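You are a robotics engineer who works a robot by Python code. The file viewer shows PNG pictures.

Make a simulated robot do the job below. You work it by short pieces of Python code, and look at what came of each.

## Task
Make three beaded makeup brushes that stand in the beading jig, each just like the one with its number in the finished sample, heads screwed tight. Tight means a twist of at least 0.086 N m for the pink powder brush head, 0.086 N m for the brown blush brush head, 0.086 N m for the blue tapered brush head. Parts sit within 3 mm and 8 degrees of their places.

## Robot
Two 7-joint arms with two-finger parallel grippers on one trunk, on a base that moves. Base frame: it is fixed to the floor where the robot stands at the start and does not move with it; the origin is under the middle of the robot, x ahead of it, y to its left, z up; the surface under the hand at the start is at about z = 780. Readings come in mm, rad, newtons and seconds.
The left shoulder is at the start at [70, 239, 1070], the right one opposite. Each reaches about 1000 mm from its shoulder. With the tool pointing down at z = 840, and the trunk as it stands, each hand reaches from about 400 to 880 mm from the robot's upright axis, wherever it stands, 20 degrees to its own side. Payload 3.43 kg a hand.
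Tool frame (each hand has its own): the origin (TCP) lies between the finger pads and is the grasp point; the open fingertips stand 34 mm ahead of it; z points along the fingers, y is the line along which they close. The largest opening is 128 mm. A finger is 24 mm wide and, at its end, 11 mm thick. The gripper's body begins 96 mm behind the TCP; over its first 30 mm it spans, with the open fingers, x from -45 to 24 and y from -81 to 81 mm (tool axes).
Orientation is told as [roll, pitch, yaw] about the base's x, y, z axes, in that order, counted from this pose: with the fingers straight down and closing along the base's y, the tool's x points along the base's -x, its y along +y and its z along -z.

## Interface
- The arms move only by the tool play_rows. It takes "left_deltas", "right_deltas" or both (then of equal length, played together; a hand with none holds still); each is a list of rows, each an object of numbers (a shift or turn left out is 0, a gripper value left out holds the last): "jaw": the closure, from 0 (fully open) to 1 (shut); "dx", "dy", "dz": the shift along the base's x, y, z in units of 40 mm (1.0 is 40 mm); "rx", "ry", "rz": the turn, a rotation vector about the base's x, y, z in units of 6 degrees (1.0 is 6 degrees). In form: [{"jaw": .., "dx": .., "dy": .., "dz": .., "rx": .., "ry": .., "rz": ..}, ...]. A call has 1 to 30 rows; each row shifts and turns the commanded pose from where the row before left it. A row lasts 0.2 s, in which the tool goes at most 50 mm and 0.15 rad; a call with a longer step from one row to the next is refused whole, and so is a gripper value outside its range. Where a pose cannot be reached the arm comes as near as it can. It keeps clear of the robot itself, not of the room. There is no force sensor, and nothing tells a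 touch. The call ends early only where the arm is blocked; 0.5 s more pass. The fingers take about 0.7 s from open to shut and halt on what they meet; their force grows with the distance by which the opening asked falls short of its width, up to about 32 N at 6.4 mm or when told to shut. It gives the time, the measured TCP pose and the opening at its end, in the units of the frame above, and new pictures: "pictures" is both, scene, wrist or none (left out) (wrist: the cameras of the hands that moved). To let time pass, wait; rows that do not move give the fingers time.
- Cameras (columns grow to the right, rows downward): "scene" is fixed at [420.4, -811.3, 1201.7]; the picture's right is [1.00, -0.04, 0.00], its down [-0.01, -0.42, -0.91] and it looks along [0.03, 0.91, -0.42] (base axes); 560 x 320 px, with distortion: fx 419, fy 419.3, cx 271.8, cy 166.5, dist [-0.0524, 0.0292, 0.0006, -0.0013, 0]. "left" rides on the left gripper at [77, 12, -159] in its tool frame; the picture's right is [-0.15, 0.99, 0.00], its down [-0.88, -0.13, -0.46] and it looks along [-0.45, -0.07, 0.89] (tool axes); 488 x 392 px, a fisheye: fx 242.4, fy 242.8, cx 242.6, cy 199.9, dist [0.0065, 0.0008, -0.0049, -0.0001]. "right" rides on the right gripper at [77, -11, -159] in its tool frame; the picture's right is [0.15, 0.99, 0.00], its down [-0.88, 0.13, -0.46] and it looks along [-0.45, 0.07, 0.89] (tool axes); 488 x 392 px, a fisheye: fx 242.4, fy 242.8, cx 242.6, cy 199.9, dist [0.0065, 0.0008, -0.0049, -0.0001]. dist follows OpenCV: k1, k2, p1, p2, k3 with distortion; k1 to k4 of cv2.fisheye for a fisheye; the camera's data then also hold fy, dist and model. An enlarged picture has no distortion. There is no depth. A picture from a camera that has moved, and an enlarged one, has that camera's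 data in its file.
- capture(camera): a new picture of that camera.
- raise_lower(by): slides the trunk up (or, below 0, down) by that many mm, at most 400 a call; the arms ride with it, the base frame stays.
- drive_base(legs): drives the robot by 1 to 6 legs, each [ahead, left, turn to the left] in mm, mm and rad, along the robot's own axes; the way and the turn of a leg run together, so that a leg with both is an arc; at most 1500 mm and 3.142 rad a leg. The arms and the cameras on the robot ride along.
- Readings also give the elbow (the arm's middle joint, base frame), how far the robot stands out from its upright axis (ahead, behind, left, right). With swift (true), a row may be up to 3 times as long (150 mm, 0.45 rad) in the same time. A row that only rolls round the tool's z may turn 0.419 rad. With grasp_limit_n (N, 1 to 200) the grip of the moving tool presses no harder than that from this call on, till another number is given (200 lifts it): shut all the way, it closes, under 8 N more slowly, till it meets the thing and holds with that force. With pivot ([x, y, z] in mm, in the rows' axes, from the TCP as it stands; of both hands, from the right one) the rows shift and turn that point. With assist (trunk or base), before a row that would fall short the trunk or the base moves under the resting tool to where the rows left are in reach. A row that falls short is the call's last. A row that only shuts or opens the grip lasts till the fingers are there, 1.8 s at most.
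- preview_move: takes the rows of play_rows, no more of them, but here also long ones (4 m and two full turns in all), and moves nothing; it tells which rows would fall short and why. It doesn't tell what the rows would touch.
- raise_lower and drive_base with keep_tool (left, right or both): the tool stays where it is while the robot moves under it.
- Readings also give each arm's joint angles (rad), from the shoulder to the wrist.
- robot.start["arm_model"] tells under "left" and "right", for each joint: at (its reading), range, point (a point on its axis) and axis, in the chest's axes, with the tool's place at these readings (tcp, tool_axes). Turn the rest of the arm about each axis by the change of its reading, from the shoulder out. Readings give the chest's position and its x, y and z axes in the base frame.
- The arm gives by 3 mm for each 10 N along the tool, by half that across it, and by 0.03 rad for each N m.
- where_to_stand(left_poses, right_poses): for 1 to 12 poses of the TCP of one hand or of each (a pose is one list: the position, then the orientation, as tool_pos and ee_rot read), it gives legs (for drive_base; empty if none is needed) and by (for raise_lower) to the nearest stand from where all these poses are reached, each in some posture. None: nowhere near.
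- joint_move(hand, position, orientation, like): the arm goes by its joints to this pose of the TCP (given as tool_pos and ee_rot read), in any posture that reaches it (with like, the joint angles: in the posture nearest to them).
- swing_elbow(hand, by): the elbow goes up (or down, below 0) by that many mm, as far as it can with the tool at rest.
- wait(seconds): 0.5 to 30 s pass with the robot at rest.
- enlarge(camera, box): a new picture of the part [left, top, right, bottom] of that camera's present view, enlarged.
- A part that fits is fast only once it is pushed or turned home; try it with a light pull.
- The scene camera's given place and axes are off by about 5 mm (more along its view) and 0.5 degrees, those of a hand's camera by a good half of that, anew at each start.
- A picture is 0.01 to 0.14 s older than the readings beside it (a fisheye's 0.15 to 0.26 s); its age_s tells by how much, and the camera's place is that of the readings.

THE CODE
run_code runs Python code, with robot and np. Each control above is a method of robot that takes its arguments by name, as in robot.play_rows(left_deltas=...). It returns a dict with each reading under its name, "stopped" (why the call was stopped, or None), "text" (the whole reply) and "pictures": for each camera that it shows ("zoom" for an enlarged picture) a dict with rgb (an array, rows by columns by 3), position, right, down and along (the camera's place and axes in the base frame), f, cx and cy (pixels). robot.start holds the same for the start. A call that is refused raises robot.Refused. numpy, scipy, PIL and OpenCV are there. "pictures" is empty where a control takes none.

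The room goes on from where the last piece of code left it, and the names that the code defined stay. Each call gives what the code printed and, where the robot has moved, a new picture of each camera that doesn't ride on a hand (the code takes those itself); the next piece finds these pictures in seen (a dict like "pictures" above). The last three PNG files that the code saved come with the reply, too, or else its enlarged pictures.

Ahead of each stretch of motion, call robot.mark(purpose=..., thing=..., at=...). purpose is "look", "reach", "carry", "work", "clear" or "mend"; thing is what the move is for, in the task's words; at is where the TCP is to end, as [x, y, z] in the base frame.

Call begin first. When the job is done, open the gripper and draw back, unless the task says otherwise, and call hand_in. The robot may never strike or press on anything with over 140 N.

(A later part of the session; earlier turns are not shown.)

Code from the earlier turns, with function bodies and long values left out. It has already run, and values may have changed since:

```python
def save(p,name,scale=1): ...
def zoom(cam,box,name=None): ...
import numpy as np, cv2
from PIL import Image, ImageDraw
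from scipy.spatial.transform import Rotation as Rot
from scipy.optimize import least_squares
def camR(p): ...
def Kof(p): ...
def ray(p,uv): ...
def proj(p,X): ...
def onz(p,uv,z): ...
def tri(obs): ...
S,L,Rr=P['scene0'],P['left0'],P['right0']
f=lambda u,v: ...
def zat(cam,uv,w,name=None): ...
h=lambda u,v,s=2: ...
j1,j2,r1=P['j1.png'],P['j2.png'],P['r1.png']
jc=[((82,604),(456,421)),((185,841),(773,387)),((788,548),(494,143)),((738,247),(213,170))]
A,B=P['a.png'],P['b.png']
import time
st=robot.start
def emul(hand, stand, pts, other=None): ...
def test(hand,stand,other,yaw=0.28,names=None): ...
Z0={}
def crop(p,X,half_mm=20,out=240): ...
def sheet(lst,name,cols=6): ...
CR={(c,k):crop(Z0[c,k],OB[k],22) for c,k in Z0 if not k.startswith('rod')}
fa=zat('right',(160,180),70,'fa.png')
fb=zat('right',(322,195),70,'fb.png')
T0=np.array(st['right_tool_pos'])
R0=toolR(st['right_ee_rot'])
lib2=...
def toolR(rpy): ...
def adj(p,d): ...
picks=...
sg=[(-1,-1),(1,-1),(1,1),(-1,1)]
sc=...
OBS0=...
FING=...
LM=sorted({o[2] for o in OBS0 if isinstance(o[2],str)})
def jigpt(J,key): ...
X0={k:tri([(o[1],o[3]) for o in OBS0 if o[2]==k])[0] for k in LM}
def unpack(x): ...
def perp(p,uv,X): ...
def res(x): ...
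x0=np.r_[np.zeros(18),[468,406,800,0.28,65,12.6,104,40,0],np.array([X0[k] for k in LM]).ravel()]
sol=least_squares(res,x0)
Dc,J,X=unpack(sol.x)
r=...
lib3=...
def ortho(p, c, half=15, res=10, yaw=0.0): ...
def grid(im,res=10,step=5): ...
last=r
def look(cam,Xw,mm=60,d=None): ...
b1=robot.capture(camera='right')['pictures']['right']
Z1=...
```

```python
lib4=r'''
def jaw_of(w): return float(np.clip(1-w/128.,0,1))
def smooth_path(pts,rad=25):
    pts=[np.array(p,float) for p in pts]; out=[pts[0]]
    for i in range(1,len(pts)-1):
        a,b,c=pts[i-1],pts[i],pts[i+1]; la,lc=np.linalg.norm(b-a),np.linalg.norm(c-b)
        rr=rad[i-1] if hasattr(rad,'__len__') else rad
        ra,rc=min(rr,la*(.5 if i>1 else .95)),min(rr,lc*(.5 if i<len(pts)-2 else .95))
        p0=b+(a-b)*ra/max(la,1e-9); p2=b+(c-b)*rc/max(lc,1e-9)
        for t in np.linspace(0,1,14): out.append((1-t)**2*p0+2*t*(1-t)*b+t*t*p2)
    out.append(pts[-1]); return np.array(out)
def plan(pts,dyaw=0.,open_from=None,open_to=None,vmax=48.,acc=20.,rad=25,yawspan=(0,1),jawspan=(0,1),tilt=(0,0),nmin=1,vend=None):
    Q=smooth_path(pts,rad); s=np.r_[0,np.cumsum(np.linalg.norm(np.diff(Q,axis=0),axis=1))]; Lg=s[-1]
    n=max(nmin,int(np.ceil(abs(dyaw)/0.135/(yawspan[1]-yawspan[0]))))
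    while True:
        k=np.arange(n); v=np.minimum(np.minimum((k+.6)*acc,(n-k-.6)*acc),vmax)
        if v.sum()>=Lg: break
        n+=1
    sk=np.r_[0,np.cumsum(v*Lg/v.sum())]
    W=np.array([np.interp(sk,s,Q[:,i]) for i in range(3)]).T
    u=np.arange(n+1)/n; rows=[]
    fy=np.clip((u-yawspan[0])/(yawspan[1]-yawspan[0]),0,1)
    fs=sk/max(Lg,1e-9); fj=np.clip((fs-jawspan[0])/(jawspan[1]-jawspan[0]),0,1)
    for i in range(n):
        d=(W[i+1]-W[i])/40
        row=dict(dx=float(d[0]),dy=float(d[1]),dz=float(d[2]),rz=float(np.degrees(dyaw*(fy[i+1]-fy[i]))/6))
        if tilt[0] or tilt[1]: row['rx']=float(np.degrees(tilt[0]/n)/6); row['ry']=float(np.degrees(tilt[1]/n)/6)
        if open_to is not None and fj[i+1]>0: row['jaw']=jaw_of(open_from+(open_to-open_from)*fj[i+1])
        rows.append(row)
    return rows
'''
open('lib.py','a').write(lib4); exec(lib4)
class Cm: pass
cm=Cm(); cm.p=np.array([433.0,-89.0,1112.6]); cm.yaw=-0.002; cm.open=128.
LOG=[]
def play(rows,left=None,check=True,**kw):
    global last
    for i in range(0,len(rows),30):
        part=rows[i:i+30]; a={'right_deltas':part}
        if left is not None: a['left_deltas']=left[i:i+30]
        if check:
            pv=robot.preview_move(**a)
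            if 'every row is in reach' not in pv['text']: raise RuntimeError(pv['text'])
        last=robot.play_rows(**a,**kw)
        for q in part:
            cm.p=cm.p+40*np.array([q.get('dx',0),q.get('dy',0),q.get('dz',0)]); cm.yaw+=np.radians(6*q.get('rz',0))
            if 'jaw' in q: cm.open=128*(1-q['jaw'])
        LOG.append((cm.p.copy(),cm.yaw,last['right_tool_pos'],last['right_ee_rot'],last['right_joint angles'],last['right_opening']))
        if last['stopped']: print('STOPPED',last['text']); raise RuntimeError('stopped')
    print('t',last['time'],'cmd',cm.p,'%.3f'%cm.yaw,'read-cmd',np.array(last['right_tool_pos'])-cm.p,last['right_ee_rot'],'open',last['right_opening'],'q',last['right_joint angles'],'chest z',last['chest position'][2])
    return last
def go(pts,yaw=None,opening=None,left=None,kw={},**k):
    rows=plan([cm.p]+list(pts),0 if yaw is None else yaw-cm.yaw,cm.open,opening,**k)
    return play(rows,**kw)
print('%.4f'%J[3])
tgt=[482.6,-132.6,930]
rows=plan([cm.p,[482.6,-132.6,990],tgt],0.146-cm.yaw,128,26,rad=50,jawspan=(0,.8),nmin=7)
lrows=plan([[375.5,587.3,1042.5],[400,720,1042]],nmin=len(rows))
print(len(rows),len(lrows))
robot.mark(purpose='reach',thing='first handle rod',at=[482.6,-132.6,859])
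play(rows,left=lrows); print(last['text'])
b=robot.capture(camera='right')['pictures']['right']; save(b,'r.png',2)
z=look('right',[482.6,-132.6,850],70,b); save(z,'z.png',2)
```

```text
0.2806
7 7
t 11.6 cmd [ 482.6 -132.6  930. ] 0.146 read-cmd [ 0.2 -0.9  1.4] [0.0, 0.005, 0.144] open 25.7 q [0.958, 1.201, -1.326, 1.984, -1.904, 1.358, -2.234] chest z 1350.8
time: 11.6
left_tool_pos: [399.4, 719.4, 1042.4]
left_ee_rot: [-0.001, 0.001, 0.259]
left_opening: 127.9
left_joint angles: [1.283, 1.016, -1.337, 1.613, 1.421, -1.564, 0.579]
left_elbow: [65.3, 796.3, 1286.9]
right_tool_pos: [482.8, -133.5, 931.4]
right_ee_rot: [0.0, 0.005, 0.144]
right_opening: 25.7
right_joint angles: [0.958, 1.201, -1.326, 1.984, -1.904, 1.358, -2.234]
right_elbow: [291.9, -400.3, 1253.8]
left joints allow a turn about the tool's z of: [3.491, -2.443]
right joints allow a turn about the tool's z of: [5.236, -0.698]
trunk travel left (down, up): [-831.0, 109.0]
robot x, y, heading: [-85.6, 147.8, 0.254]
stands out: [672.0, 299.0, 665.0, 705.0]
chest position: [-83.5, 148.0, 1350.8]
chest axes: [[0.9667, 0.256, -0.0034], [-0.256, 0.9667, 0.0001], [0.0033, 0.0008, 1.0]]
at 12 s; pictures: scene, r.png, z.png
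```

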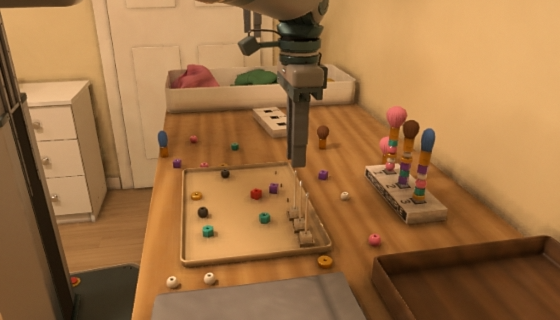

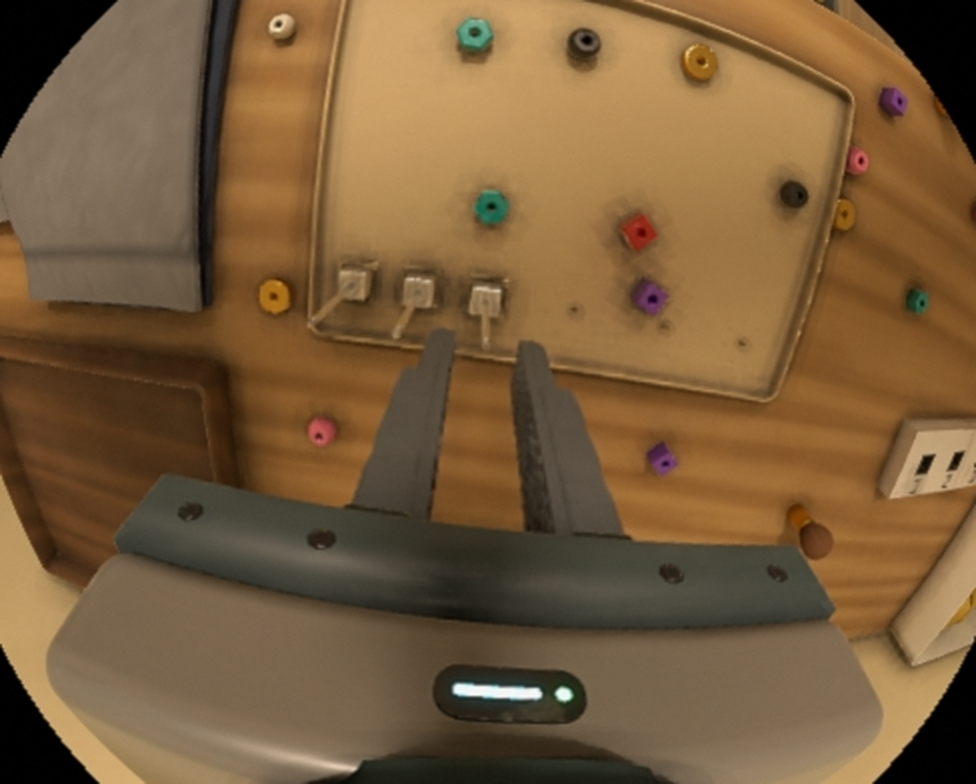

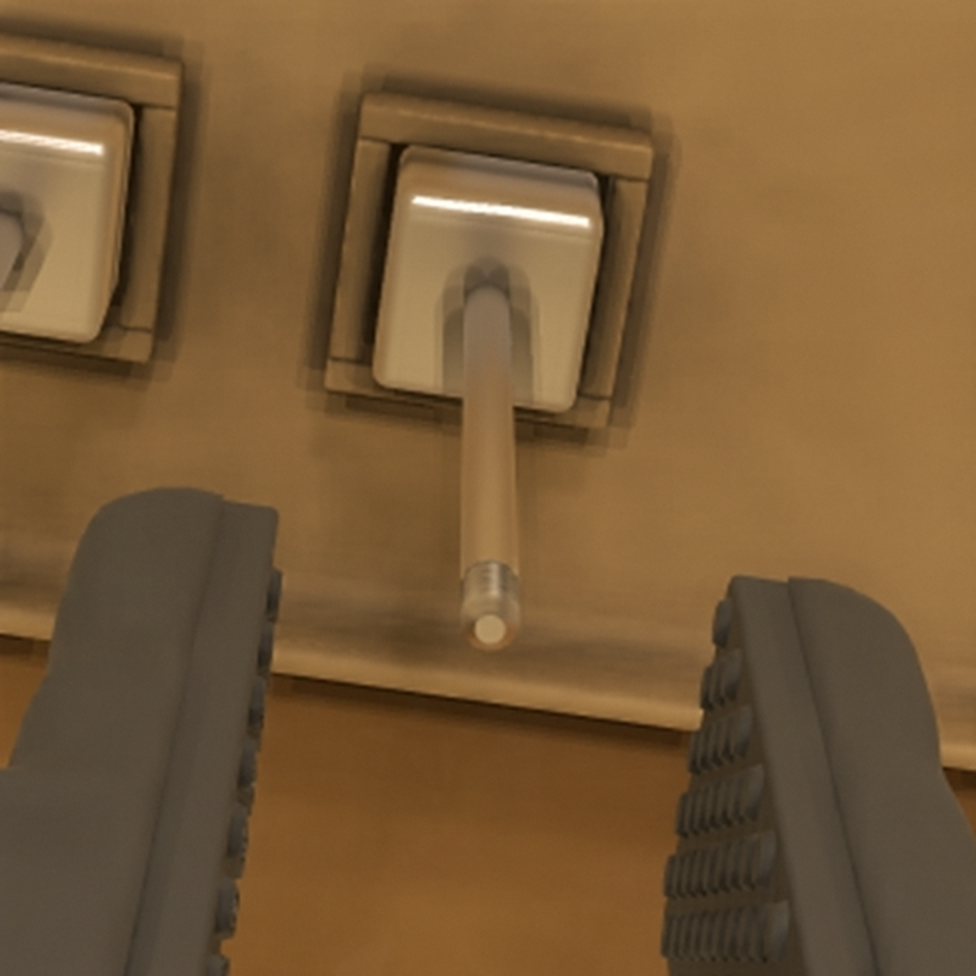

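```python
lib5=r'''
from scipy.ndimage import map_coordinates, gaussian_filter
from scipy.optimize import minimize
def circ(r,z,n=36,a0=0,a1=2*np.pi):
    a=np.linspace(a0,a1,n,endpoint=False); return np.c_[r*np.cos(a),r*np.sin(a),np.full(n,z)],np.c_[-np.sin(a),np.cos(a),np.zeros(n)]
def seg(a,b,n=8):
    a,b=np.array(a,float),np.array(b,float); t=np.linspace(.12,.88,n)[:,None]; d=(b-a)/np.linalg.norm(b-a); return a+t*(b-a),np.tile(d,(n,1))
def poly(k,ap,z,n=7):
    R=ap/np.cos(np.pi/k); v=[[R*np.cos((2*i+1)*np.pi/k),R*np.sin((2*i+1)*np.pi/k),z] for i in range(k)]
    return cat([seg(v[i-1],v[i],n) for i in range(k)])
def cat(l): return np.vstack([a for a,b in l]),np.vstack([b for a,b in l])
def sil(R,zc,view,dist,zmax,n=48):
    v=view/np.linalg.norm(view); e1=np.cross(v,[0,1,0.]); e1/=np.linalg.norm(e1); e2=np.cross(v,e1); a=np.linspace(0,2*np.pi,n,endpoint=False)[:,None]
    rr=R*np.sqrt(1-(R/dist)**2); Q=rr*(np.cos(a)*e1+np.sin(a)*e2)-v*R*R/dist; T=-np.sin(a)*e1+np.cos(a)*e2
    m=np.abs(Q[:,2])<zmax-.2; return Q[m]+[0,0,zc],T[m]
DIM={'pink':dict(h=15.7,w=21.,R=10.5,rt=7.0),'white':dict(h=13.,w=17.,R=8.5,rt=5.5),'black':dict(h=15.7,w=21.,R=10.5,rt=7.0),'gold':dict(h=8.,w=23.6),'green':dict(h=13.,w=19.,k=6),'purp':dict(h=16.,w=17.,k=4),'red':dict(h=16.,w=17.,k=4)}
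HOLE=dict(rc=3.7,rh=2.6,dz=1.1)
def kind(k):
    for t in DIM:
        if k.startswith(t): return t
def beadmodel(t,view):
    D=DIM[t]; l=[circ(HOLE['rc'],0,24),circ(HOLE['rh'],-HOLE['dz'],24)]
    if 'R' in D: l+=[circ(D['rt'],0,36),sil(D['R'],-D['h']/2,view,np.linalg.norm(view),D['h']/2)]
    elif 'k' in D: l+=[poly(D['k'],D['w']/2,-0.7,48//D['k']),poly(D['k'],D['w']/2-.7,0,24//D['k'])]
    else: l+=[circ(11.85,-.8,48),circ(11.05,0,24)]
    return cat(l)
def grads(p,sig):
    key=('g',sig); I=p['rgb']
    if key not in _gc.setdefault(id(I),{'im':I}):
        F=np.sqrt(I.astype(float)+8)
        _gc[id(I)][key]=np.stack([np.stack([gaussian_filter(F[...,c],sig,order=o) for c in range(3)],-1) for o in ((0,1),(1,0))])
    return _gc[id(I)][key]
_gc={}
def bil(G,uv):
    H,W=G.shape[1:3]; u=np.clip(uv[:,0],0,W-1.001); v=np.clip(uv[:,1],0,H-1.001); i=v.astype(int); j=u.astype(int); a=(u-j)[None,:,None]; b=(v-i)[None,:,None]
    ok=((uv[:,0]>1)&(uv[:,0]<W-2)&(uv[:,1]>1)&(uv[:,1]<H-2))[None,:,None]
    return ok*((1-b)*((1-a)*G[:,i,j]+a*G[:,i,j+1])+b*((1-a)*G[:,i+1,j]+a*G[:,i+1,j+1]))
def escore(p,Q,T,sig=1.2):
    uv=proj(p,Q); t=proj(p,Q+.01*T)-uv; t/=np.linalg.norm(t,axis=1)[:,None]; g=bil(grads(p,sig),uv)
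    gn=np.linalg.norm(g[0]*(-t[:,1:2])+g[1]*t[:,0:1],axis=1); gt=np.linalg.norm(g[0]*t[:,0:1]+g[1]*t[:,1:2],axis=1)
    return np.mean(np.sqrt(gn+.01)-.6*np.sqrt(gt+.01))
def Rz(a): return np.array([[np.cos(a),-np.sin(a),0],[np.sin(a),np.cos(a),0],[0,0,1]])
def fitmodel(p,c,Q,T,yaws=(0.,),rng=3.,fityaw=False,step=.5):
    c=np.array(c,float); ppm=np.linalg.norm(proj(p,c+[0,1,0])-proj(p,c)); s1=round(max(1.,.3*ppm),1); s2=round(max(.8,.12*ppm),1)
    def sc(x,sig): R=Rz(x[2]); return -escore(p,Q@R.T+c+[x[0],x[1],0],T@R.T,sig)
    g=np.arange(-rng,rng+.01,step); best=min((sc((a,b,y),s1),a,b,y) for a in g for b in g for y in yaws); x=np.array(best[1:])
    for sig in (s1,s2):
        if fityaw: x=minimize(sc,x,args=(sig,),method='Nelder-Mead',options=dict(initial_simplex=x+np.vstack([np.zeros(3),np.diag([.15,.15,.03])]),xatol=.003,fatol=1e-5)).x
        else: x[:2]=minimize(lambda w:sc((w[0],w[1],x[2]),sig),x[:2],method='Nelder-Mead',options=dict(initial_simplex=x[:2]+np.vstack([np.zeros(2),.15*np.eye(2)]),xatol=.003,fatol=1e-5)).x
    return c+[x[0],x[1],0],x[2],Q@Rz(x[2]).T+c+[x[0],x[1],0]
def fitbead(p,k,c,yaw=None,rng=3.):
    t=kind(k); Q,T=beadmodel(t,np.array(c)-p['position']); n=DIM[t].get('k')
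    ys=(0.,) if not n else (np.arange(0,2*np.pi/n,.1) if yaw is None else (yaw-.06,yaw,yaw+.06))
    return fitmodel(p,c,Q,T,ys,rng,bool(n))
def dots(q,W,col=(0,255,255),rad=8):
    im=np.ascontiguousarray(q['rgb'])
    for u in np.atleast_2d(proj(q,W)): cv2.circle(im,(int(round(u[0]*8)),int(round(u[1]*8))),rad,col,-1,cv2.LINE_AA,3)
    return im
def crop(p,X,half_mm=20,out=240):
    uv=proj(p,X); d=((np.array(X)-p['position'])@camR(p))[2]; s=out/(2*half_mm*p['f']/d)
    M=np.array([[s,0,(out-1)/2-s*uv[0]],[0,s,(out-1)/2-s*uv[1]]])
    q=dict(p); q['rgb']=cv2.warpAffine(p['rgb'],M,(out,out),flags=cv2.INTER_CUBIC)
    q['f']=p['f']*s; q['cx']=p['cx']*s+M[0,2]; q['cy']=p['cy']*s+M[1,2]; q.pop('fy',None)
    return q
'''
open('lib.py','a').write(lib5); exec(lib5)
t=time.time()
YAW={}; b2=b; zrod=z
Z2={k:look('right',X[k],40,b2) for k in ['goldT','greenT2','purpT','goldC','pinkC','white2','greenA','purpC','red','greenT1','black2','black1']}
F2={}; tiles=[]
for k,p in Z2.items():
    pa=adj(p,Dc['right']); c,y,W=fitbead(pa,k,X[k]); F2[k]=proj(pa,c); YAW[k]=y
    print(k,c-X[k],np.degrees(y).round(1)); tiles.append((k,dots(crop(pa,c,18,280),W)))
sheet(tiles,'o.png'); print(time.time()-t)
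```

```text
goldT [-1.01 -0.33  0.  ] 0.0
greenT2 [-0.36 -0.16  0.  ] 19.5
purpT [-0.63 -0.24  0.  ] 76.8
goldC [-0.8  -0.14  0.  ] 0.0
pinkC [-0.49 -0.66  0.  ] 0.0
white2 [-0.92 -0.59  0.  ] 0.0
greenA [-0.28  0.02  0.  ] 19.2
purpC [-0.44 -0.35  0.  ] 57.4
red [-0.53 -0.21  0.  ] 53.3
greenT1 [-0.84 -0.49  0.  ] 5.2
black2 [-0.92 -0.44  0.  ] 0.0
black1 [-0.64 -0.21  0.  ] 0.0
14.330941438674927
at 12 s; pictures: o.png
```

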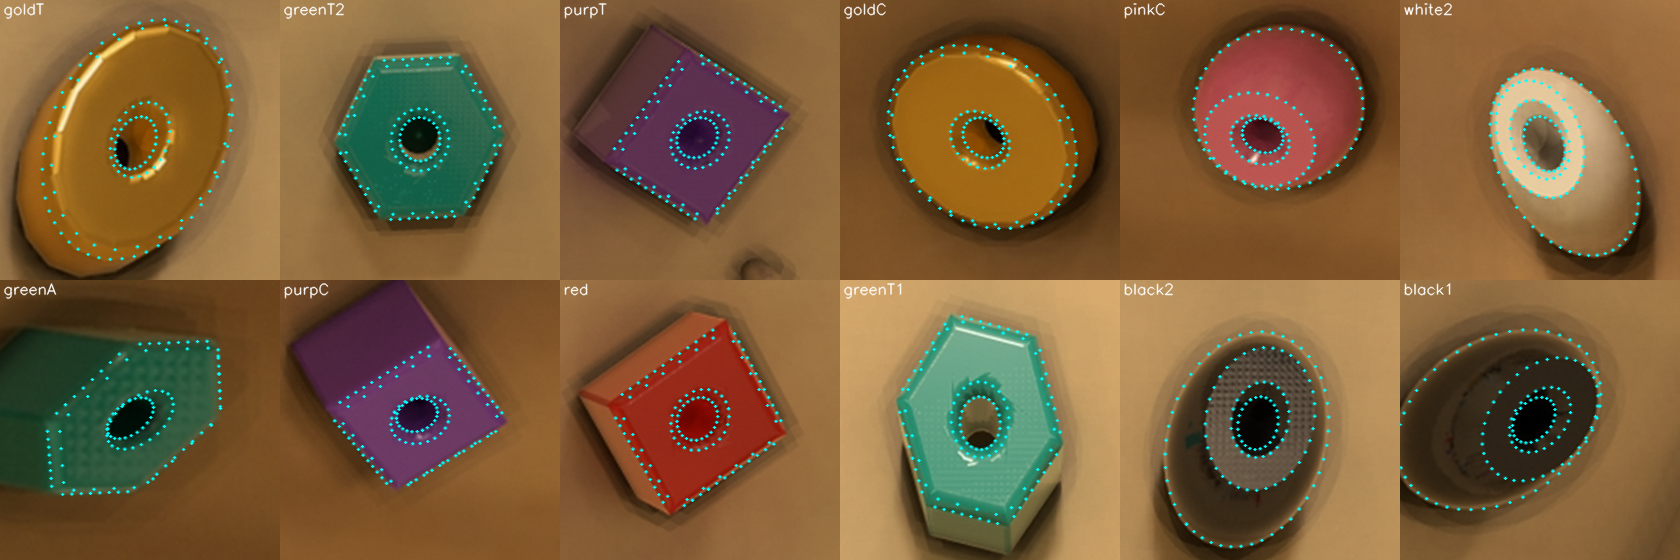

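```python
def refit_dims(keys,getset,x0):
    pas={k:adj(Z2[k],Dc['right']) for k in keys}
    cs={k:onz(pas[k],F2[k],X[k][2]) for k in keys}
    def f_(x):
        getset(x[:len(x0)]); s=0
        for i,k in enumerate(keys):
            d=x[len(x0)+2*i:len(x0)+2*i+2]; c=cs[k]+[d[0],d[1],0]; Q,T=beadmodel(kind(k),c-pas[k]['position']); R=Rz(YAW[k]); s-=escore(pas[k],Q@R.T+c,T@R.T,1.0)
        return s
    xx=np.r_[x0,np.zeros(2*len(keys))]
    s=minimize(f_,xx,method='Powell',bounds=[(v-.5,v+.5) for v in xx],options=dict(xtol=.005,ftol=1e-5)); getset(s.x[:len(x0)]); print(keys,s.x)
refit_dims(['pinkC'],lambda x:DIM['pink'].update(R=x[0],rt=x[1],h=x[2]),[10.5,7,15.7])
refit_dims(['black2'],lambda x:DIM['black'].update(R=x[0],rt=x[1],h=x[2]),[10.5,7,15.7])
refit_dims(['white2'],lambda x:DIM['white'].update(R=x[0],rt=x[1],h=x[2]),[8.5,5.5,13])
refit_dims(['pinkC','white2','black2','greenT2','greenA','purpC'],lambda x:HOLE.update(rc=x[0],rh=x[1],dz=x[2]),[3.7,2.6,1.1])
refit_dims(['greenT2','greenT1','greenA'],lambda x:DIM['green'].update(w=x[0]),[19.])
refit_dims(['purpT','purpC'],lambda x:DIM['purp'].update(w=x[0]),[17.])
g1=zat('right',(243,215),100); 
Image.fromarray(np.hstack([g1['rgb'],grid(ortho(adj(zrod,Dc['right']),X['foot1'],24.4,10,.146))])).resize((1708,854),Image.LANCZOS).save('f.png')
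```

```text
['pinkC'] [10.57  7.04 16.2   0.02 -0.02]
['black2'] [10.61  7.01 16.2  -0.03 -0.02]
['white2'] [ 8.53  5.54 13.5  -0.04 -0.07]
['pinkC', 'white2', 'black2', 'greenT2', 'greenA', 'purpC'] [ 3.59  2.63  0.95 -0.03  0.   -0.04 -0.04 -0.02 -0.01 -0.01 -0.02  0.03 -0.07 -0.07 -0.02]
['greenT2', 'greenT1', 'greenA'] [19.03 -0.01 -0.02  0.03  0.01  0.03 -0.07]
['purpT', 'purpC'] [17.01  0.   -0.01 -0.07 -0.02]
at 12 s; pictures: f.png
```

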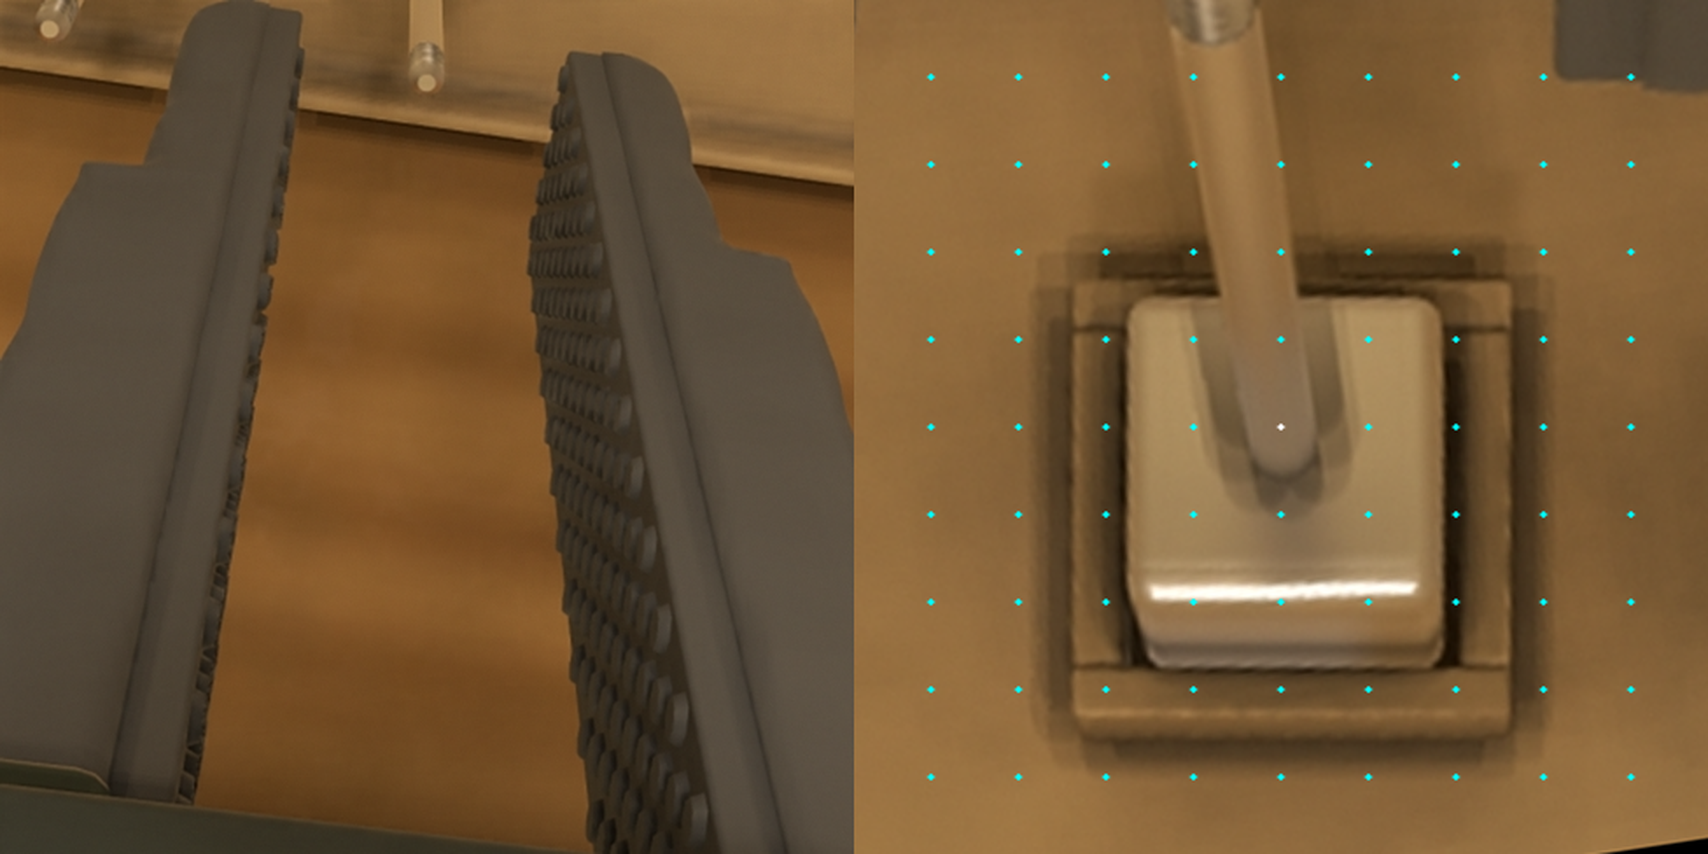

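```python
DIM['pink'].update(R=10.55,rt=7.02,h=16.);DIM['black'].update(R=10.55,rt=7.02,h=16.);DIM['white'].update(R=8.52,rt=5.52,h=13.3);HOLE.update(rc=3.6,rh=2.62,dz=1.0)
Rn_s=[toolR(st['right_ee_rot']).T@camR(Rr), toolR(last['right_ee_rot']).T@camR(b2)]
print(Rn_s[0].round(4).tolist(),Rn_s[1].round(4).tolist(), toolR(last['right_ee_rot']).T@(b2['position']-np.array(last['right_tool_pos'])))
a_=np.arctan2(11.46,77); pit=np.radians(27.1)
rgt=np.array([np.sin(a_),np.cos(a_),0]); hor=np.array([-np.cos(a_),np.sin(a_),0]); alo=hor*np.sin(pit)+np.array([0,0,np.cos(pit)])
RN=np.array([rgt,np.cross(alo,rgt),alo]).T; TN=np.array([76.7,-11.4,-159.2]); print(RN.round(4).tolist())
def intool(p,D=None):
    q=dict(p); q['position']=TN; q['right'],q['down'],q['along']=RN.T; return adj(q,Dc['right'] if D is None else D)
OBS=[]  # (stop, pic, key, uv, sigma)
STOPS={'scene':'scene','L0':'left','R0':'right','R1':'right','R2':'right'}
for c,p,k,uv in OBS0:
    s={'scene':'scene','left':'L0','right':'R0'}[c]
    if isinstance(k,str) and kind(k) and c!='scene':
        pa=adj(Z0[c,k],Dc[c]); cc,y,W=fitbead(pa,k,X[k],YAW.get(k),1.); 
        if c=='right': YAW.setdefault(k,y)
        OBS.append((s,Z0[c,k],k,proj(pa,cc),.15))
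    else: OBS.append((s,p,k,uv,.25))
for k,p in Z1.items():
    pa=adj(p,Dc['right']); cc,y,W=fitbead(pa,k,X[k]+[-1,-1.5,0],YAW.get(k),2.); OBS.append(('R1',p,k,proj(pa,cc),.15))
for k,p in Z2.items():
    pa=adj(p,Dc['right']); cc,y,W=fitbead(pa,k,X[k],YAW.get(k),1.5); OBS.append(('R2',p,k,proj(pa,cc),.1)); YAW[k]=y
OBS.append(('R2',zrod,'tip1',h(490,629),.1))
FING=[(fa,(12,-1,127.9),h(556,203,1.75)),(fa,(-12,-1,127.9),h(555,483,1.75)),(fb,(12,1,127.9),h(340,258,1.75)),(fb,(-12,1,127.9),h(257,514,1.75)),
(zrod,(12,-1,25.7),h(278,510)),(zrod,(12,1,25.7),h(733,577))]
FLINE=[(g1,(12,1,25.7),h(722,853,1.75)),(g1,(12,-1,25.7),h(177,803,1.75))]
from scipy.sparse import lil_matrix
DS={s:np.zeros(6) for s in STOPS}; PADB=0.5
def BA(verbose=True):
    global Dc,J,X,DS,PADB
    SK=list(STOPS); LM=list(X); rays=[]
    for s,p,k,uv,sg_ in OBS:
        o,d=ray(p,uv); rays.append((o,camR(p),camR(p).T@d))
    O=np.array([r_[0] for r_ in rays]); RR=np.array([r_[1] for r_ in rays]); DD=np.array([r_[2] for r_ in rays]); SG=np.array([o[4] for o in OBS])
    si=np.array([SK.index(o[0]) for o in OBS]); ci=np.array([['scene','right','left'].index(STOPS[s]) for s in SK]); nS=len(SK)
    def unpack(x): return x[:18].reshape(3,6),x[18:27],x[27],x[28:28+6*nS].reshape(-1,6),x[28+6*nS:].reshape(-1,3)
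    eq=[(LM.index(a),LM.index(b)) for a,b in [('pinkA','pinkB'),('pinkA','pinkC'),('purpA','purpC'),('white1','whiteC'),('white2','whiteC'),('goldB','goldC'),('greenT1','greenT2'),('foot1','foot3'),('tip1','tip2'),('black1','black2')]]
    def res(x):
        D,Jg,b,Ds,XX=unpack(x); T=(D[ci]+Ds)[si]
        W=np.array([XX[LM.index(o[2])] if isinstance(o[2],str) else jigpt(Jg,o[2]) for o in OBS])
        v=np.einsum('nji,nj->ni',RR,W-O)-T[:,:3]; v=Rot.from_rotvec(T[:,3:]/1000).inv().apply(v)
        e=(v-DD*np.sum(v*DD,1)[:,None])/SG[:,None]; r=list(e.ravel())
        for p,(xx,sy,w),uv in FING:
            o,d=ray(intool(p,D[1]),uv); v=np.array([xx,sy*(w/2+b),34])-o; r+=list((v-d*(v@d))/.2)
        for p,(xx,sy,w),uv in FLINE:
            o,d=ray(intool(p,D[1]),uv); n=np.cross(d,[0,0,1]); r.append((np.array([xx,sy*(w/2+b),34])-o)@n/np.linalg.norm(n)/.25)
        r+=list(D[0]/[5,5,8,9,9,9])+list(D[1]/[3,3,3,5,5,5])+list(D[2]/[3,3,3,5,5,5])+[(b-.5)/.3]
        r+=list((Ds/np.where(ci[:,None]==0,1e-3,np.array([.7,.7,.7,2.5,2.5,2.5]))).ravel())
        r+=[(XX[a,2]-XX[b_,2])/.05 for a,b_ in eq]
        return np.array(r)
    x0=np.r_[Dc['scene'],Dc['right'],Dc['left'],J,PADB,np.array([DS.get(s,np.zeros(6)) for s in SK]).ravel(),np.array([X[k] for k in LM]).ravel()]
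    sol=least_squares(res,x0,loss='soft_l1',f_scale=2,max_nfev=12,x_scale='jac'); D,J,PADB,Ds,XX=unpack(sol.x)
    Dc=dict(zip(['scene','right','left'],D)); DS=dict(zip(SK,Ds)); X=dict(zip(LM,XX))
    if verbose:
        print('rms',np.sqrt(np.mean(sol.fun**2)).round(2),Dc,'pad',round(PADB,2),'J',J,'%.4f'%J[3]); 
        e=np.linalg.norm(sol.fun[:3*len(OBS)].reshape(-1,3),axis=1); print('outl',[(o[0],o[2],round(v,1)) for o,v in zip(OBS,e) if v>3]); print('fing',sol.fun[3*len(OBS):3*len(OBS)+3*len(FING)+len(FLINE)])
    return sol
sol=BA(); print(DS)
for k in X: print(k,X[k],np.degrees(YAW.get(k,0)).round(1))
q=intool(zrod); pz=adj(zrod,Dc['right']+DS['R2'])
def toolpose(p,Dtot):
    pw=adj(p,Dtot); pt=intool(p); R=camR(pw)@camR(pt).T; return pw['position']-R@pt['position'],R
Tt,Rt=toolpose(zrod,Dc['right']+DS['R2']); print('tool',Tt,Rot.from_matrix(Rt@np.diag([-1,1,-1])).as_euler('xyz')*1000,'tip in tool',Rt.T@(X['tip1']-Tt),'foot',Rt.T@(X['foot1']-Tt))
```

```text
[[0.1472, -0.88, -0.4515], [0.9891, 0.13, 0.0691], [-0.0021, -0.4568, 0.8896]] [[0.1466, -0.8803, -0.4513], [0.9892, 0.1298, 0.068], [-0.0013, -0.4564, 0.8898]] [  77.49  -11.11 -159.41]
[[0.1472, -0.8805, -0.4506], [0.9891, 0.131, 0.0671], [0.0, -0.4555, 0.8902]]
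rms 0.48 {'scene': array([-4.55, -0.2 , -1.08,  0.02, -0.92,  0.16]), 'right': array([ 0.09, -2.06, -0.43,  3.08,  1.72, -2.64]), 'left': array([-0.84,  2.57, -1.38, -3.36,  2.22,  5.23])} pad 0.8 J [466.19 404.74 804.35   0.28  65.17  12.56 104.98  39.79   0.01] 0.2787
outl []
fing [-0.14  0.29  0.03 -0.18 -0.26 -0.16  0.41 -0.18  0.22 -2.23  0.07 -1.07  0.65  0.72  0.23  0.98 -0.31  0.38  0.12 -0.54]
{'scene': array([-0., -0., -0., -0.,  0.,  0.]), 'L0': array([-0.05,  0.14, -0.08, -0.76,  0.49,  1.19]), 'R0': array([-0.4 , -0.31,  0.07,  1.6 , -1.05,  0.74]), 'R1': array([ 0.72,  0.49, -0.12,  0.32,  1.63, -5.85]), 'R2': array([-0.19, -0.31,  0.35, -0.07, -0.89,  0.01])}
black1 [339.98  44.04 799.44] 0.0
black2 [ 308.55 -124.32  799.45] 0.0
foot1 [ 482.15 -132.82  801.1 ] 0.0
foot2 [ 488.27 -174.7   801.38] 0.0
foot3 [ 494.27 -216.32  801.1 ] 0.0
goldB [330.38  97.25 787.42] 0.0
goldC [ 519.15 -272.15  787.41] 0.0
goldT [286.94 -51.55 791.41] 0.0
greenA [353.19 219.18 792.61] 19.3
greenT1 [ 324.69 -186.75  796.53] 5.4
greenT2 [ 425.02 -145.98  796.52] 19.5
pinkA [237.03 273.21 795.48] 0.0
pinkB [287.9   89.22 795.48] 0.0
pinkC [ 613.07 -221.21  795.48] 0.0
purpA [219.87 111.84 795.67] 87.9
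purpC [561.69  36.66 795.67] 56.7
purpT [446.97 -31.5  799.66] 76.8
red [409.88 -55.07 799.47] 53.3
tip1 [ 481.95 -132.67  879.94] 0.0
tip2 [ 487.95 -174.13  879.94] 0.0
white1 [ 284.49 -316.3   792.53] 0.0
white2 [ 339.25 -309.17  792.54] 0.0
whiteC [591.97 -61.28 792.54] 0.0
tool [ 482.08 -133.5   931.25] [  0.66   4.06 142.92] tip in tool [-0.19  0.8  51.31] foot [ -0.7    0.58 130.15]
at 12 s; pictures: none, as the robot has not moved
```

```python
cm.p=Tt.copy(); cm.yaw=0.143
go([[482.1,-132.75,859]],yaw=0.146,tilt=(0,-0.004),acc=14)
play([{'jaw':1.0}],grasp_limit_n=12)
def sock(s): return jigpt(J,('sock',s,0,0))
S3=sock(3); print(S3)
robot.mark(purpose='carry',thing='first handle rod into socket 3 of the beading jig',at=[S3[0],S3[1],867])
if 1<last['right_opening']<6:
    go([[482.1,-132.75,915],[S3[0],S3[1],915],[S3[0],S3[1],891]],yaw=J[3],rad=[35,60],yawspan=(.15,.85))
    b=robot.capture(camera='right')['pictures']['right']; save(b,'r.png',2)
    z=look('right',S3+[0,0,10],60,b); save(z,'z.png',2)
    zs=look('scene',S3+[0,0,20],60); save(zs,'zs.png',2)
```

```text
t 13.2 cmd [ 482.1  -132.75  859.  ] 0.146 read-cmd [-0.1  -0.05 -0.8 ] [0.0, 0.001, 0.144] open 25.7 q [0.881, 1.14, -1.401, 1.878, -1.997, 1.223, -2.239] chest z 1351.1
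t 14.9 cmd [ 482.1  -132.75  859.  ] 0.146 read-cmd [-0.1   0.05 -0.4 ] [-0.002, -0.001, 0.144] open 2.7 q [0.881, 1.14, -1.4, 1.88, -2.0, 1.225, -2.236] chest z 1351.1
[448.26 467.39 804.35]
t 18.6 cmd [448.26 467.39 891.  ] 0.279 read-cmd [-0.96  1.51 -0.3 ] [0.003, -0.002, 0.282] open 3.3 q [1.112, -0.187, -1.461, 1.011, -2.058, 1.485, -1.972] chest z 1351.4
at 19 s; pictures: scene, r.png, z.png, zs.png
```

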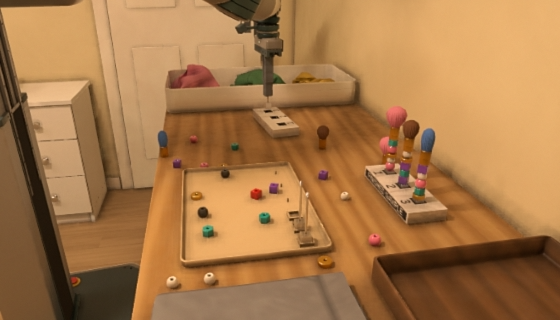

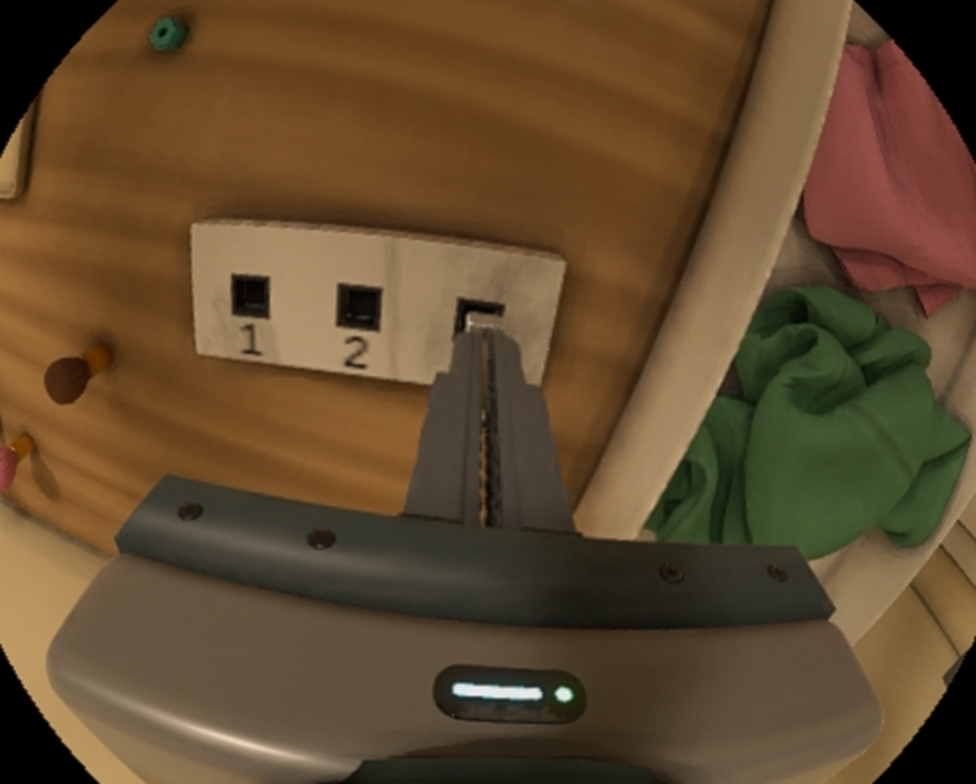

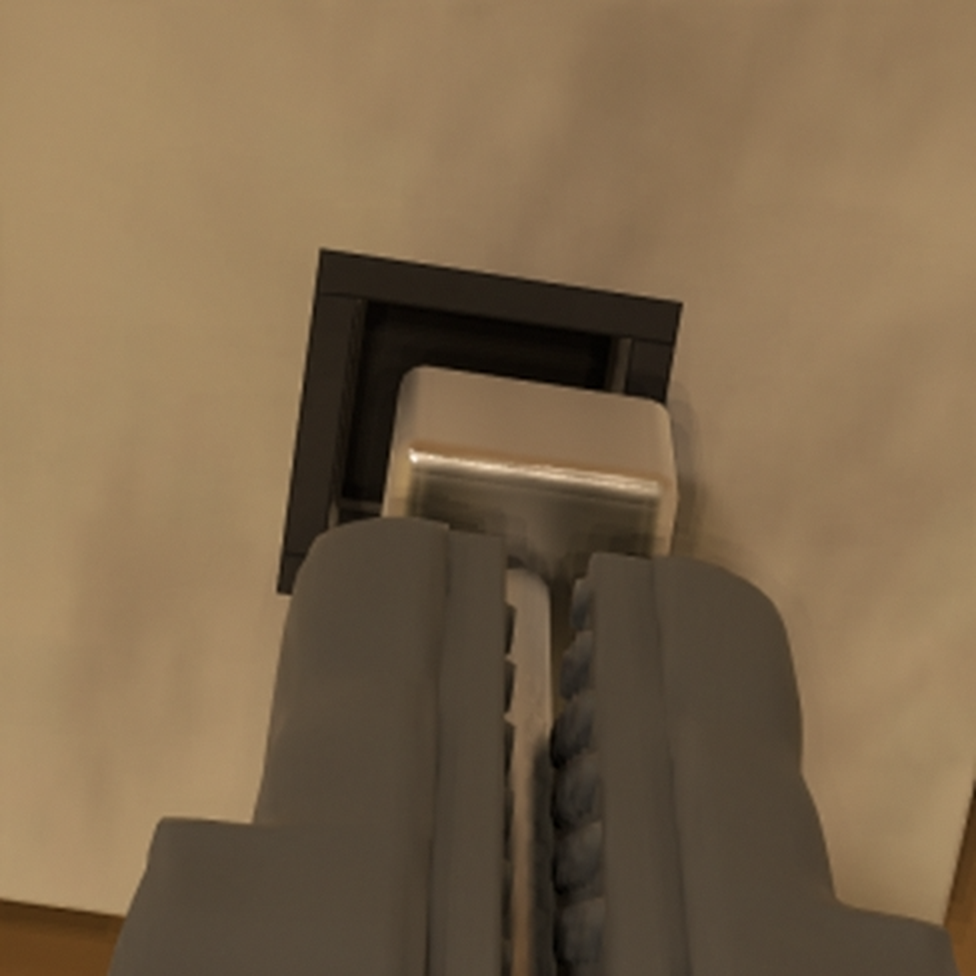

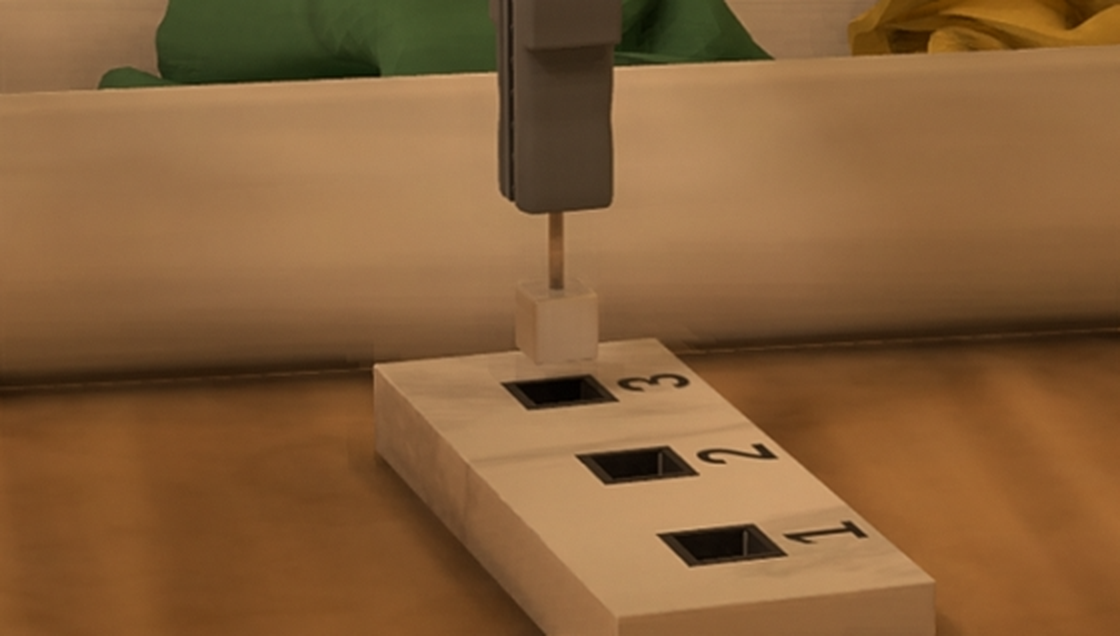

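```python
def edgefind(p,Q,N,rng,pol=0,sig=.9,minc=.25):
    # search along 3D normal N; returns offsets (mm), strength
    t=np.arange(-rng,rng+1e-6,.04); G=grads(p,sig); out=[]
    for q,n in zip(Q,N):
        uv=proj(p,q+t[:,None]*n); d=uv[-1]-uv[0]; d/=np.linalg.norm(d); g=bil(G,uv); gn=g[0]*d[0]+g[1]*d[1]
        s=np.linalg.norm(gn,axis=1) if pol==0 else pol*gn.sum(1)/1.73
        i=int(np.argmax(s))
        if 0<i<len(t)-1 and s[i]>minc:
            den=s[i-1]-2*s[i]+s[i+1]; out.append((t[i]+(.02*(s[i-1]-s[i+1])/den if den<0 else 0),s[i]))
        else: out.append((np.nan,0))
    return np.array(out)
def jigedges():
    th=J[3]; ea=np.array([-np.sin(th),np.cos(th),0]); eb=np.array([np.cos(th),np.sin(th),0]); E=[]
    for s in (1,2,3):
        for n,tg in ((ea,eb),(-ea,eb),(eb,ea),(-eb,ea)):
            for u in np.linspace(-10,10,7): E.append((s,sock(s)+n*J[5]+tg*u,n,tg,1))
    c=sock(2)
    for s in (1,2,3):
        for u in np.linspace(-25,25,7): E.append((s,sock(s)+eb*J[7]+ea*u,eb,ea,-1))
    for s,sgn in ((1,-1),(3,1)):
        for u in np.linspace(-33,33,9): E.append((s,c+ea*sgn*J[6]+eb*u,ea*sgn,eb,-1))
    return E
def locate(cam,base,socks=(1,2,3),show=None,extra=(),pics=None):
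    pics=pics or {s:look(cam,sock(s),92,base) for s in socks}; E=[e for e in jigedges() if e[0] in pics]; d=np.zeros(6)
    for rng,sc_ in ((4.5,.6),(1.2,.15),(.5,.06)):
        obs=[]
        for s in pics:
            pa=adj(pics[s],Dc[cam]+d); Es=[e for e in E if e[0]==s]
            for pol in (1,-1):
                El=[e for e in Es if e[4]==pol]; f_=edgefind(pa,[e[1] for e in El],[e[2] for e in El],rng,pol,minc=.6 if pol==1 else .25)
                for e,(o,w) in zip(El,f_):
                    if w>0: obs.append((s,e,proj(pa,e[1]+o*e[2])))
        Dv=np.array([camR(base).T@ray(pics[s],uv)[1] for s,e,uv in obs]); Q=np.array([e[1] for s,e,uv in obs]); Tg=np.array([e[3] for s,e,uv in obs])
        def res(x):
            q=adj(base,Dc[cam]+x); n=np.cross(Dv@camR(q).T,Tg); n/=np.linalg.norm(n,axis=1)[:,None]
            return np.sum((Q-q['position'])*n,1)
        def tot(x):
            r=res(x)/sc_; r=np.sign(r)*np.sqrt(2*np.log1p(r*r/2))*.5
            ex=[perp(adj(p,Dc[cam]+x),uv,W)[:2]/sg_ for p,uv,W,sg_ in extra]
            return np.r_[r,x/[1.5,1.5,1.5,2.5,2.5,4],np.ravel(ex)]
        d=least_squares(tot,d).x
    e=res(d); print('locate',cam,d,'n',len(e),'inl',(abs(e)<.15).sum(),'med',np.median(abs(e)).round(3))
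    if show:
        sheet([(str(s),dots(crop(adj(pics[s],Dc[cam]+d),sock(s),48,560),np.array([e[1] for e in E if e[0]==s]))) for s in pics],show,3)
    return Dc[cam]+d,pics,obs
Dt,pics,obs=locate('right',b,show='o.png')
Tt,Rt=toolpose(b,Dt); print('tool',Tt,Rot.from_matrix(Rt@np.diag([-1,1,-1])).as_euler('xyz')*1000)
za=adj(z,Dt); zb=Tt[2]-75.0
im=grid(ortho(za,[S3[0],S3[1],zb+1],20,20,J[3]),20,3); im2=grid(ortho(za,[S3[0],S3[1],zb+17],20,20,J[3]),20,3)
Image.fromarray(np.hstack([im,im2])).save('f.png')
```

```text
locate right [ 2.15  0.61 -0.78  1.04 -4.48 -0.29] n 104 inl 99 med 0.052
tool [446.81 470.28 892.37] [ -1.81  -0.21 278.16]
at 19 s; pictures: o.png, f.png
```

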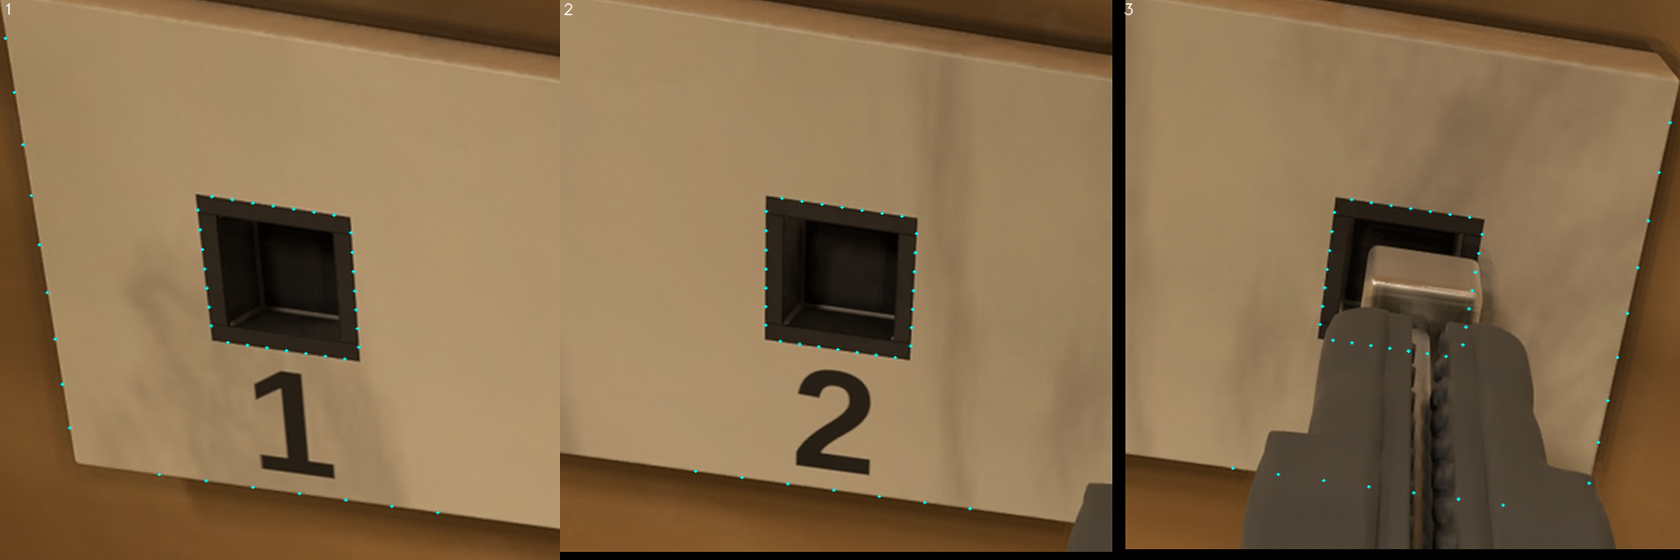

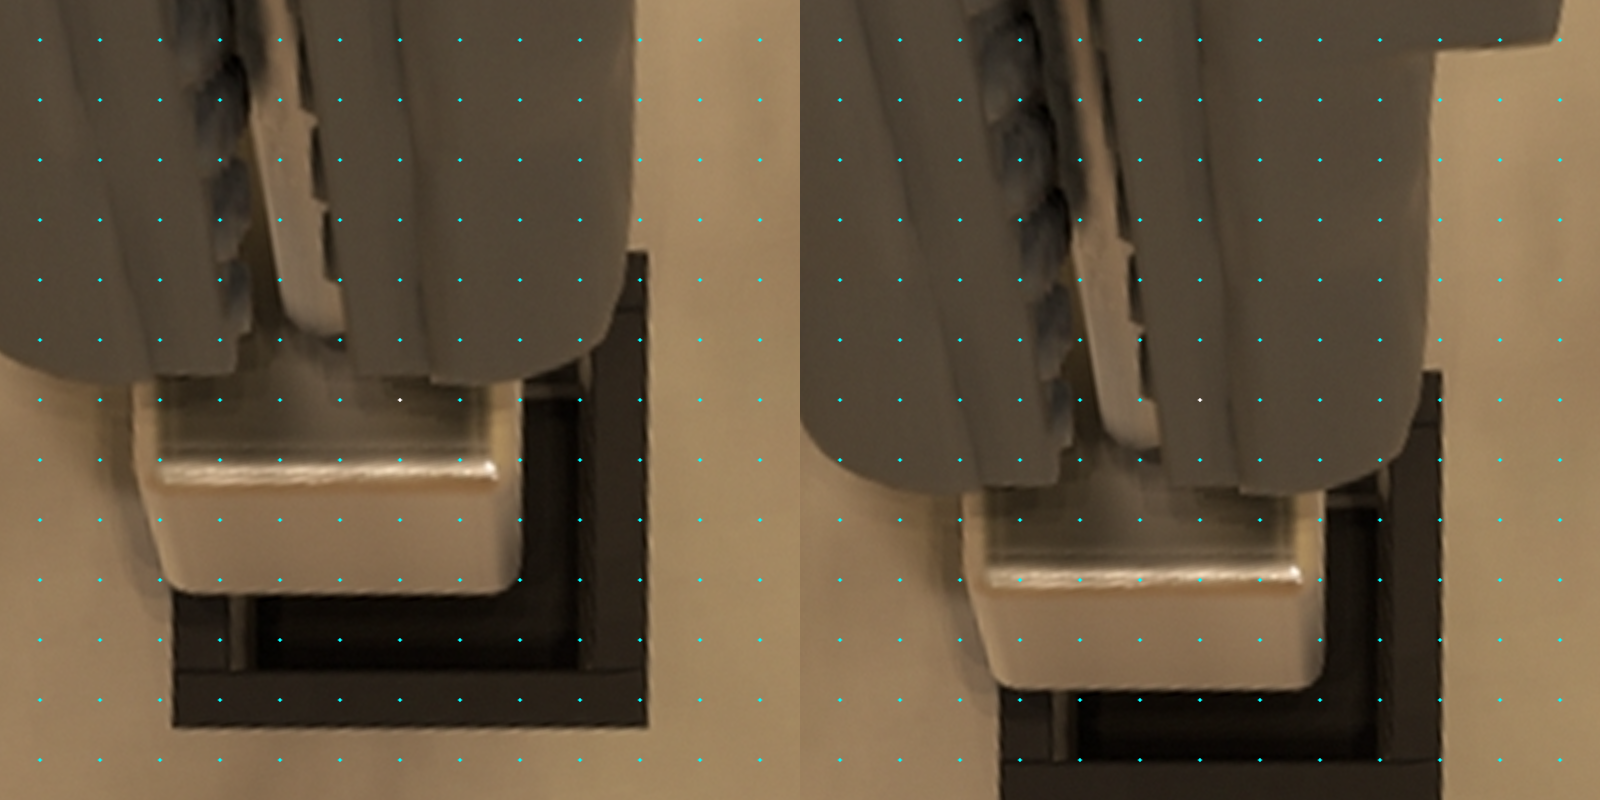

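```python
def eab(): 
    th=J[3]; return np.array([-np.sin(th),np.cos(th),0]),np.array([np.cos(th),np.sin(th),0])
ea,eb=eab()
q=crop(adj(pics[1],Dt),sock(1),48,560)
o,d=ray(q,(262,307)); c=sock(1)-9.5*ea+9.5*eb; t=((c-o)[:2]@d[:2])/(d[:2]@d[:2]); print('floor',o+d*t,c)
JOBS=[(b,pics,obs,Dt)]
go([cm.p+0.65*eb-2.8*ea+[0,0,-9.5]],acc=8)
def jiglook(s,z=10,mm=60):
    global b,z_,Dt,Tt,Rt,za
    b=robot.capture(camera='right')['pictures']['right']; z_=look('right',sock(s)+[0,0,z],mm,b)
    Dt,pics,obs=locate('right',b); JOBS.append((b,pics,obs,Dt))
    Tt,Rt=toolpose(b,Dt); e=Tt-sock(s); print('tool',Tt,Rot.from_matrix(Rt@np.diag([-1,1,-1])).as_euler('xyz')*1000,'rel b,a',(e@eb).round(2),(e@ea).round(2),'vis-cmd',Tt-cm.p)
    za=adj(z_,Dt)
jiglook(3); zb=Tt[2]-75.3
im=grid(ortho(za,[S3[0],S3[1],zb+1],20,20,J[3]),20,3); im2=grid(ortho(za,[S3[0],S3[1],zb+17],20,20,J[3]),20,3)
Image.fromarray(np.hstack([im,im2])).save('f.png')
```

```text
floor [495.84 335.52 792.37] [495.87 335.56 804.35]
t 20.4 cmd [449.66 464.88 881.5 ] 0.279 read-cmd [-1.96 -0.38 -0.2 ] [0.003, -0.002, 0.282] open 3.3 q [1.103, -0.182, -1.468, 1.004, -2.063, 1.471, -1.979] chest z 1351.4
locate right [ 3.14 -1.76  1.77  2.16 -1.46  0.44] n 105 inl 99 med 0.058
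tool [448.88 467.64 880.42] [  0.7   -1.18 278.27] rel b,a 0.66 0.07 vis-cmd [-0.78  2.76 -1.08]
at 20 s; pictures: scene, f.png
```

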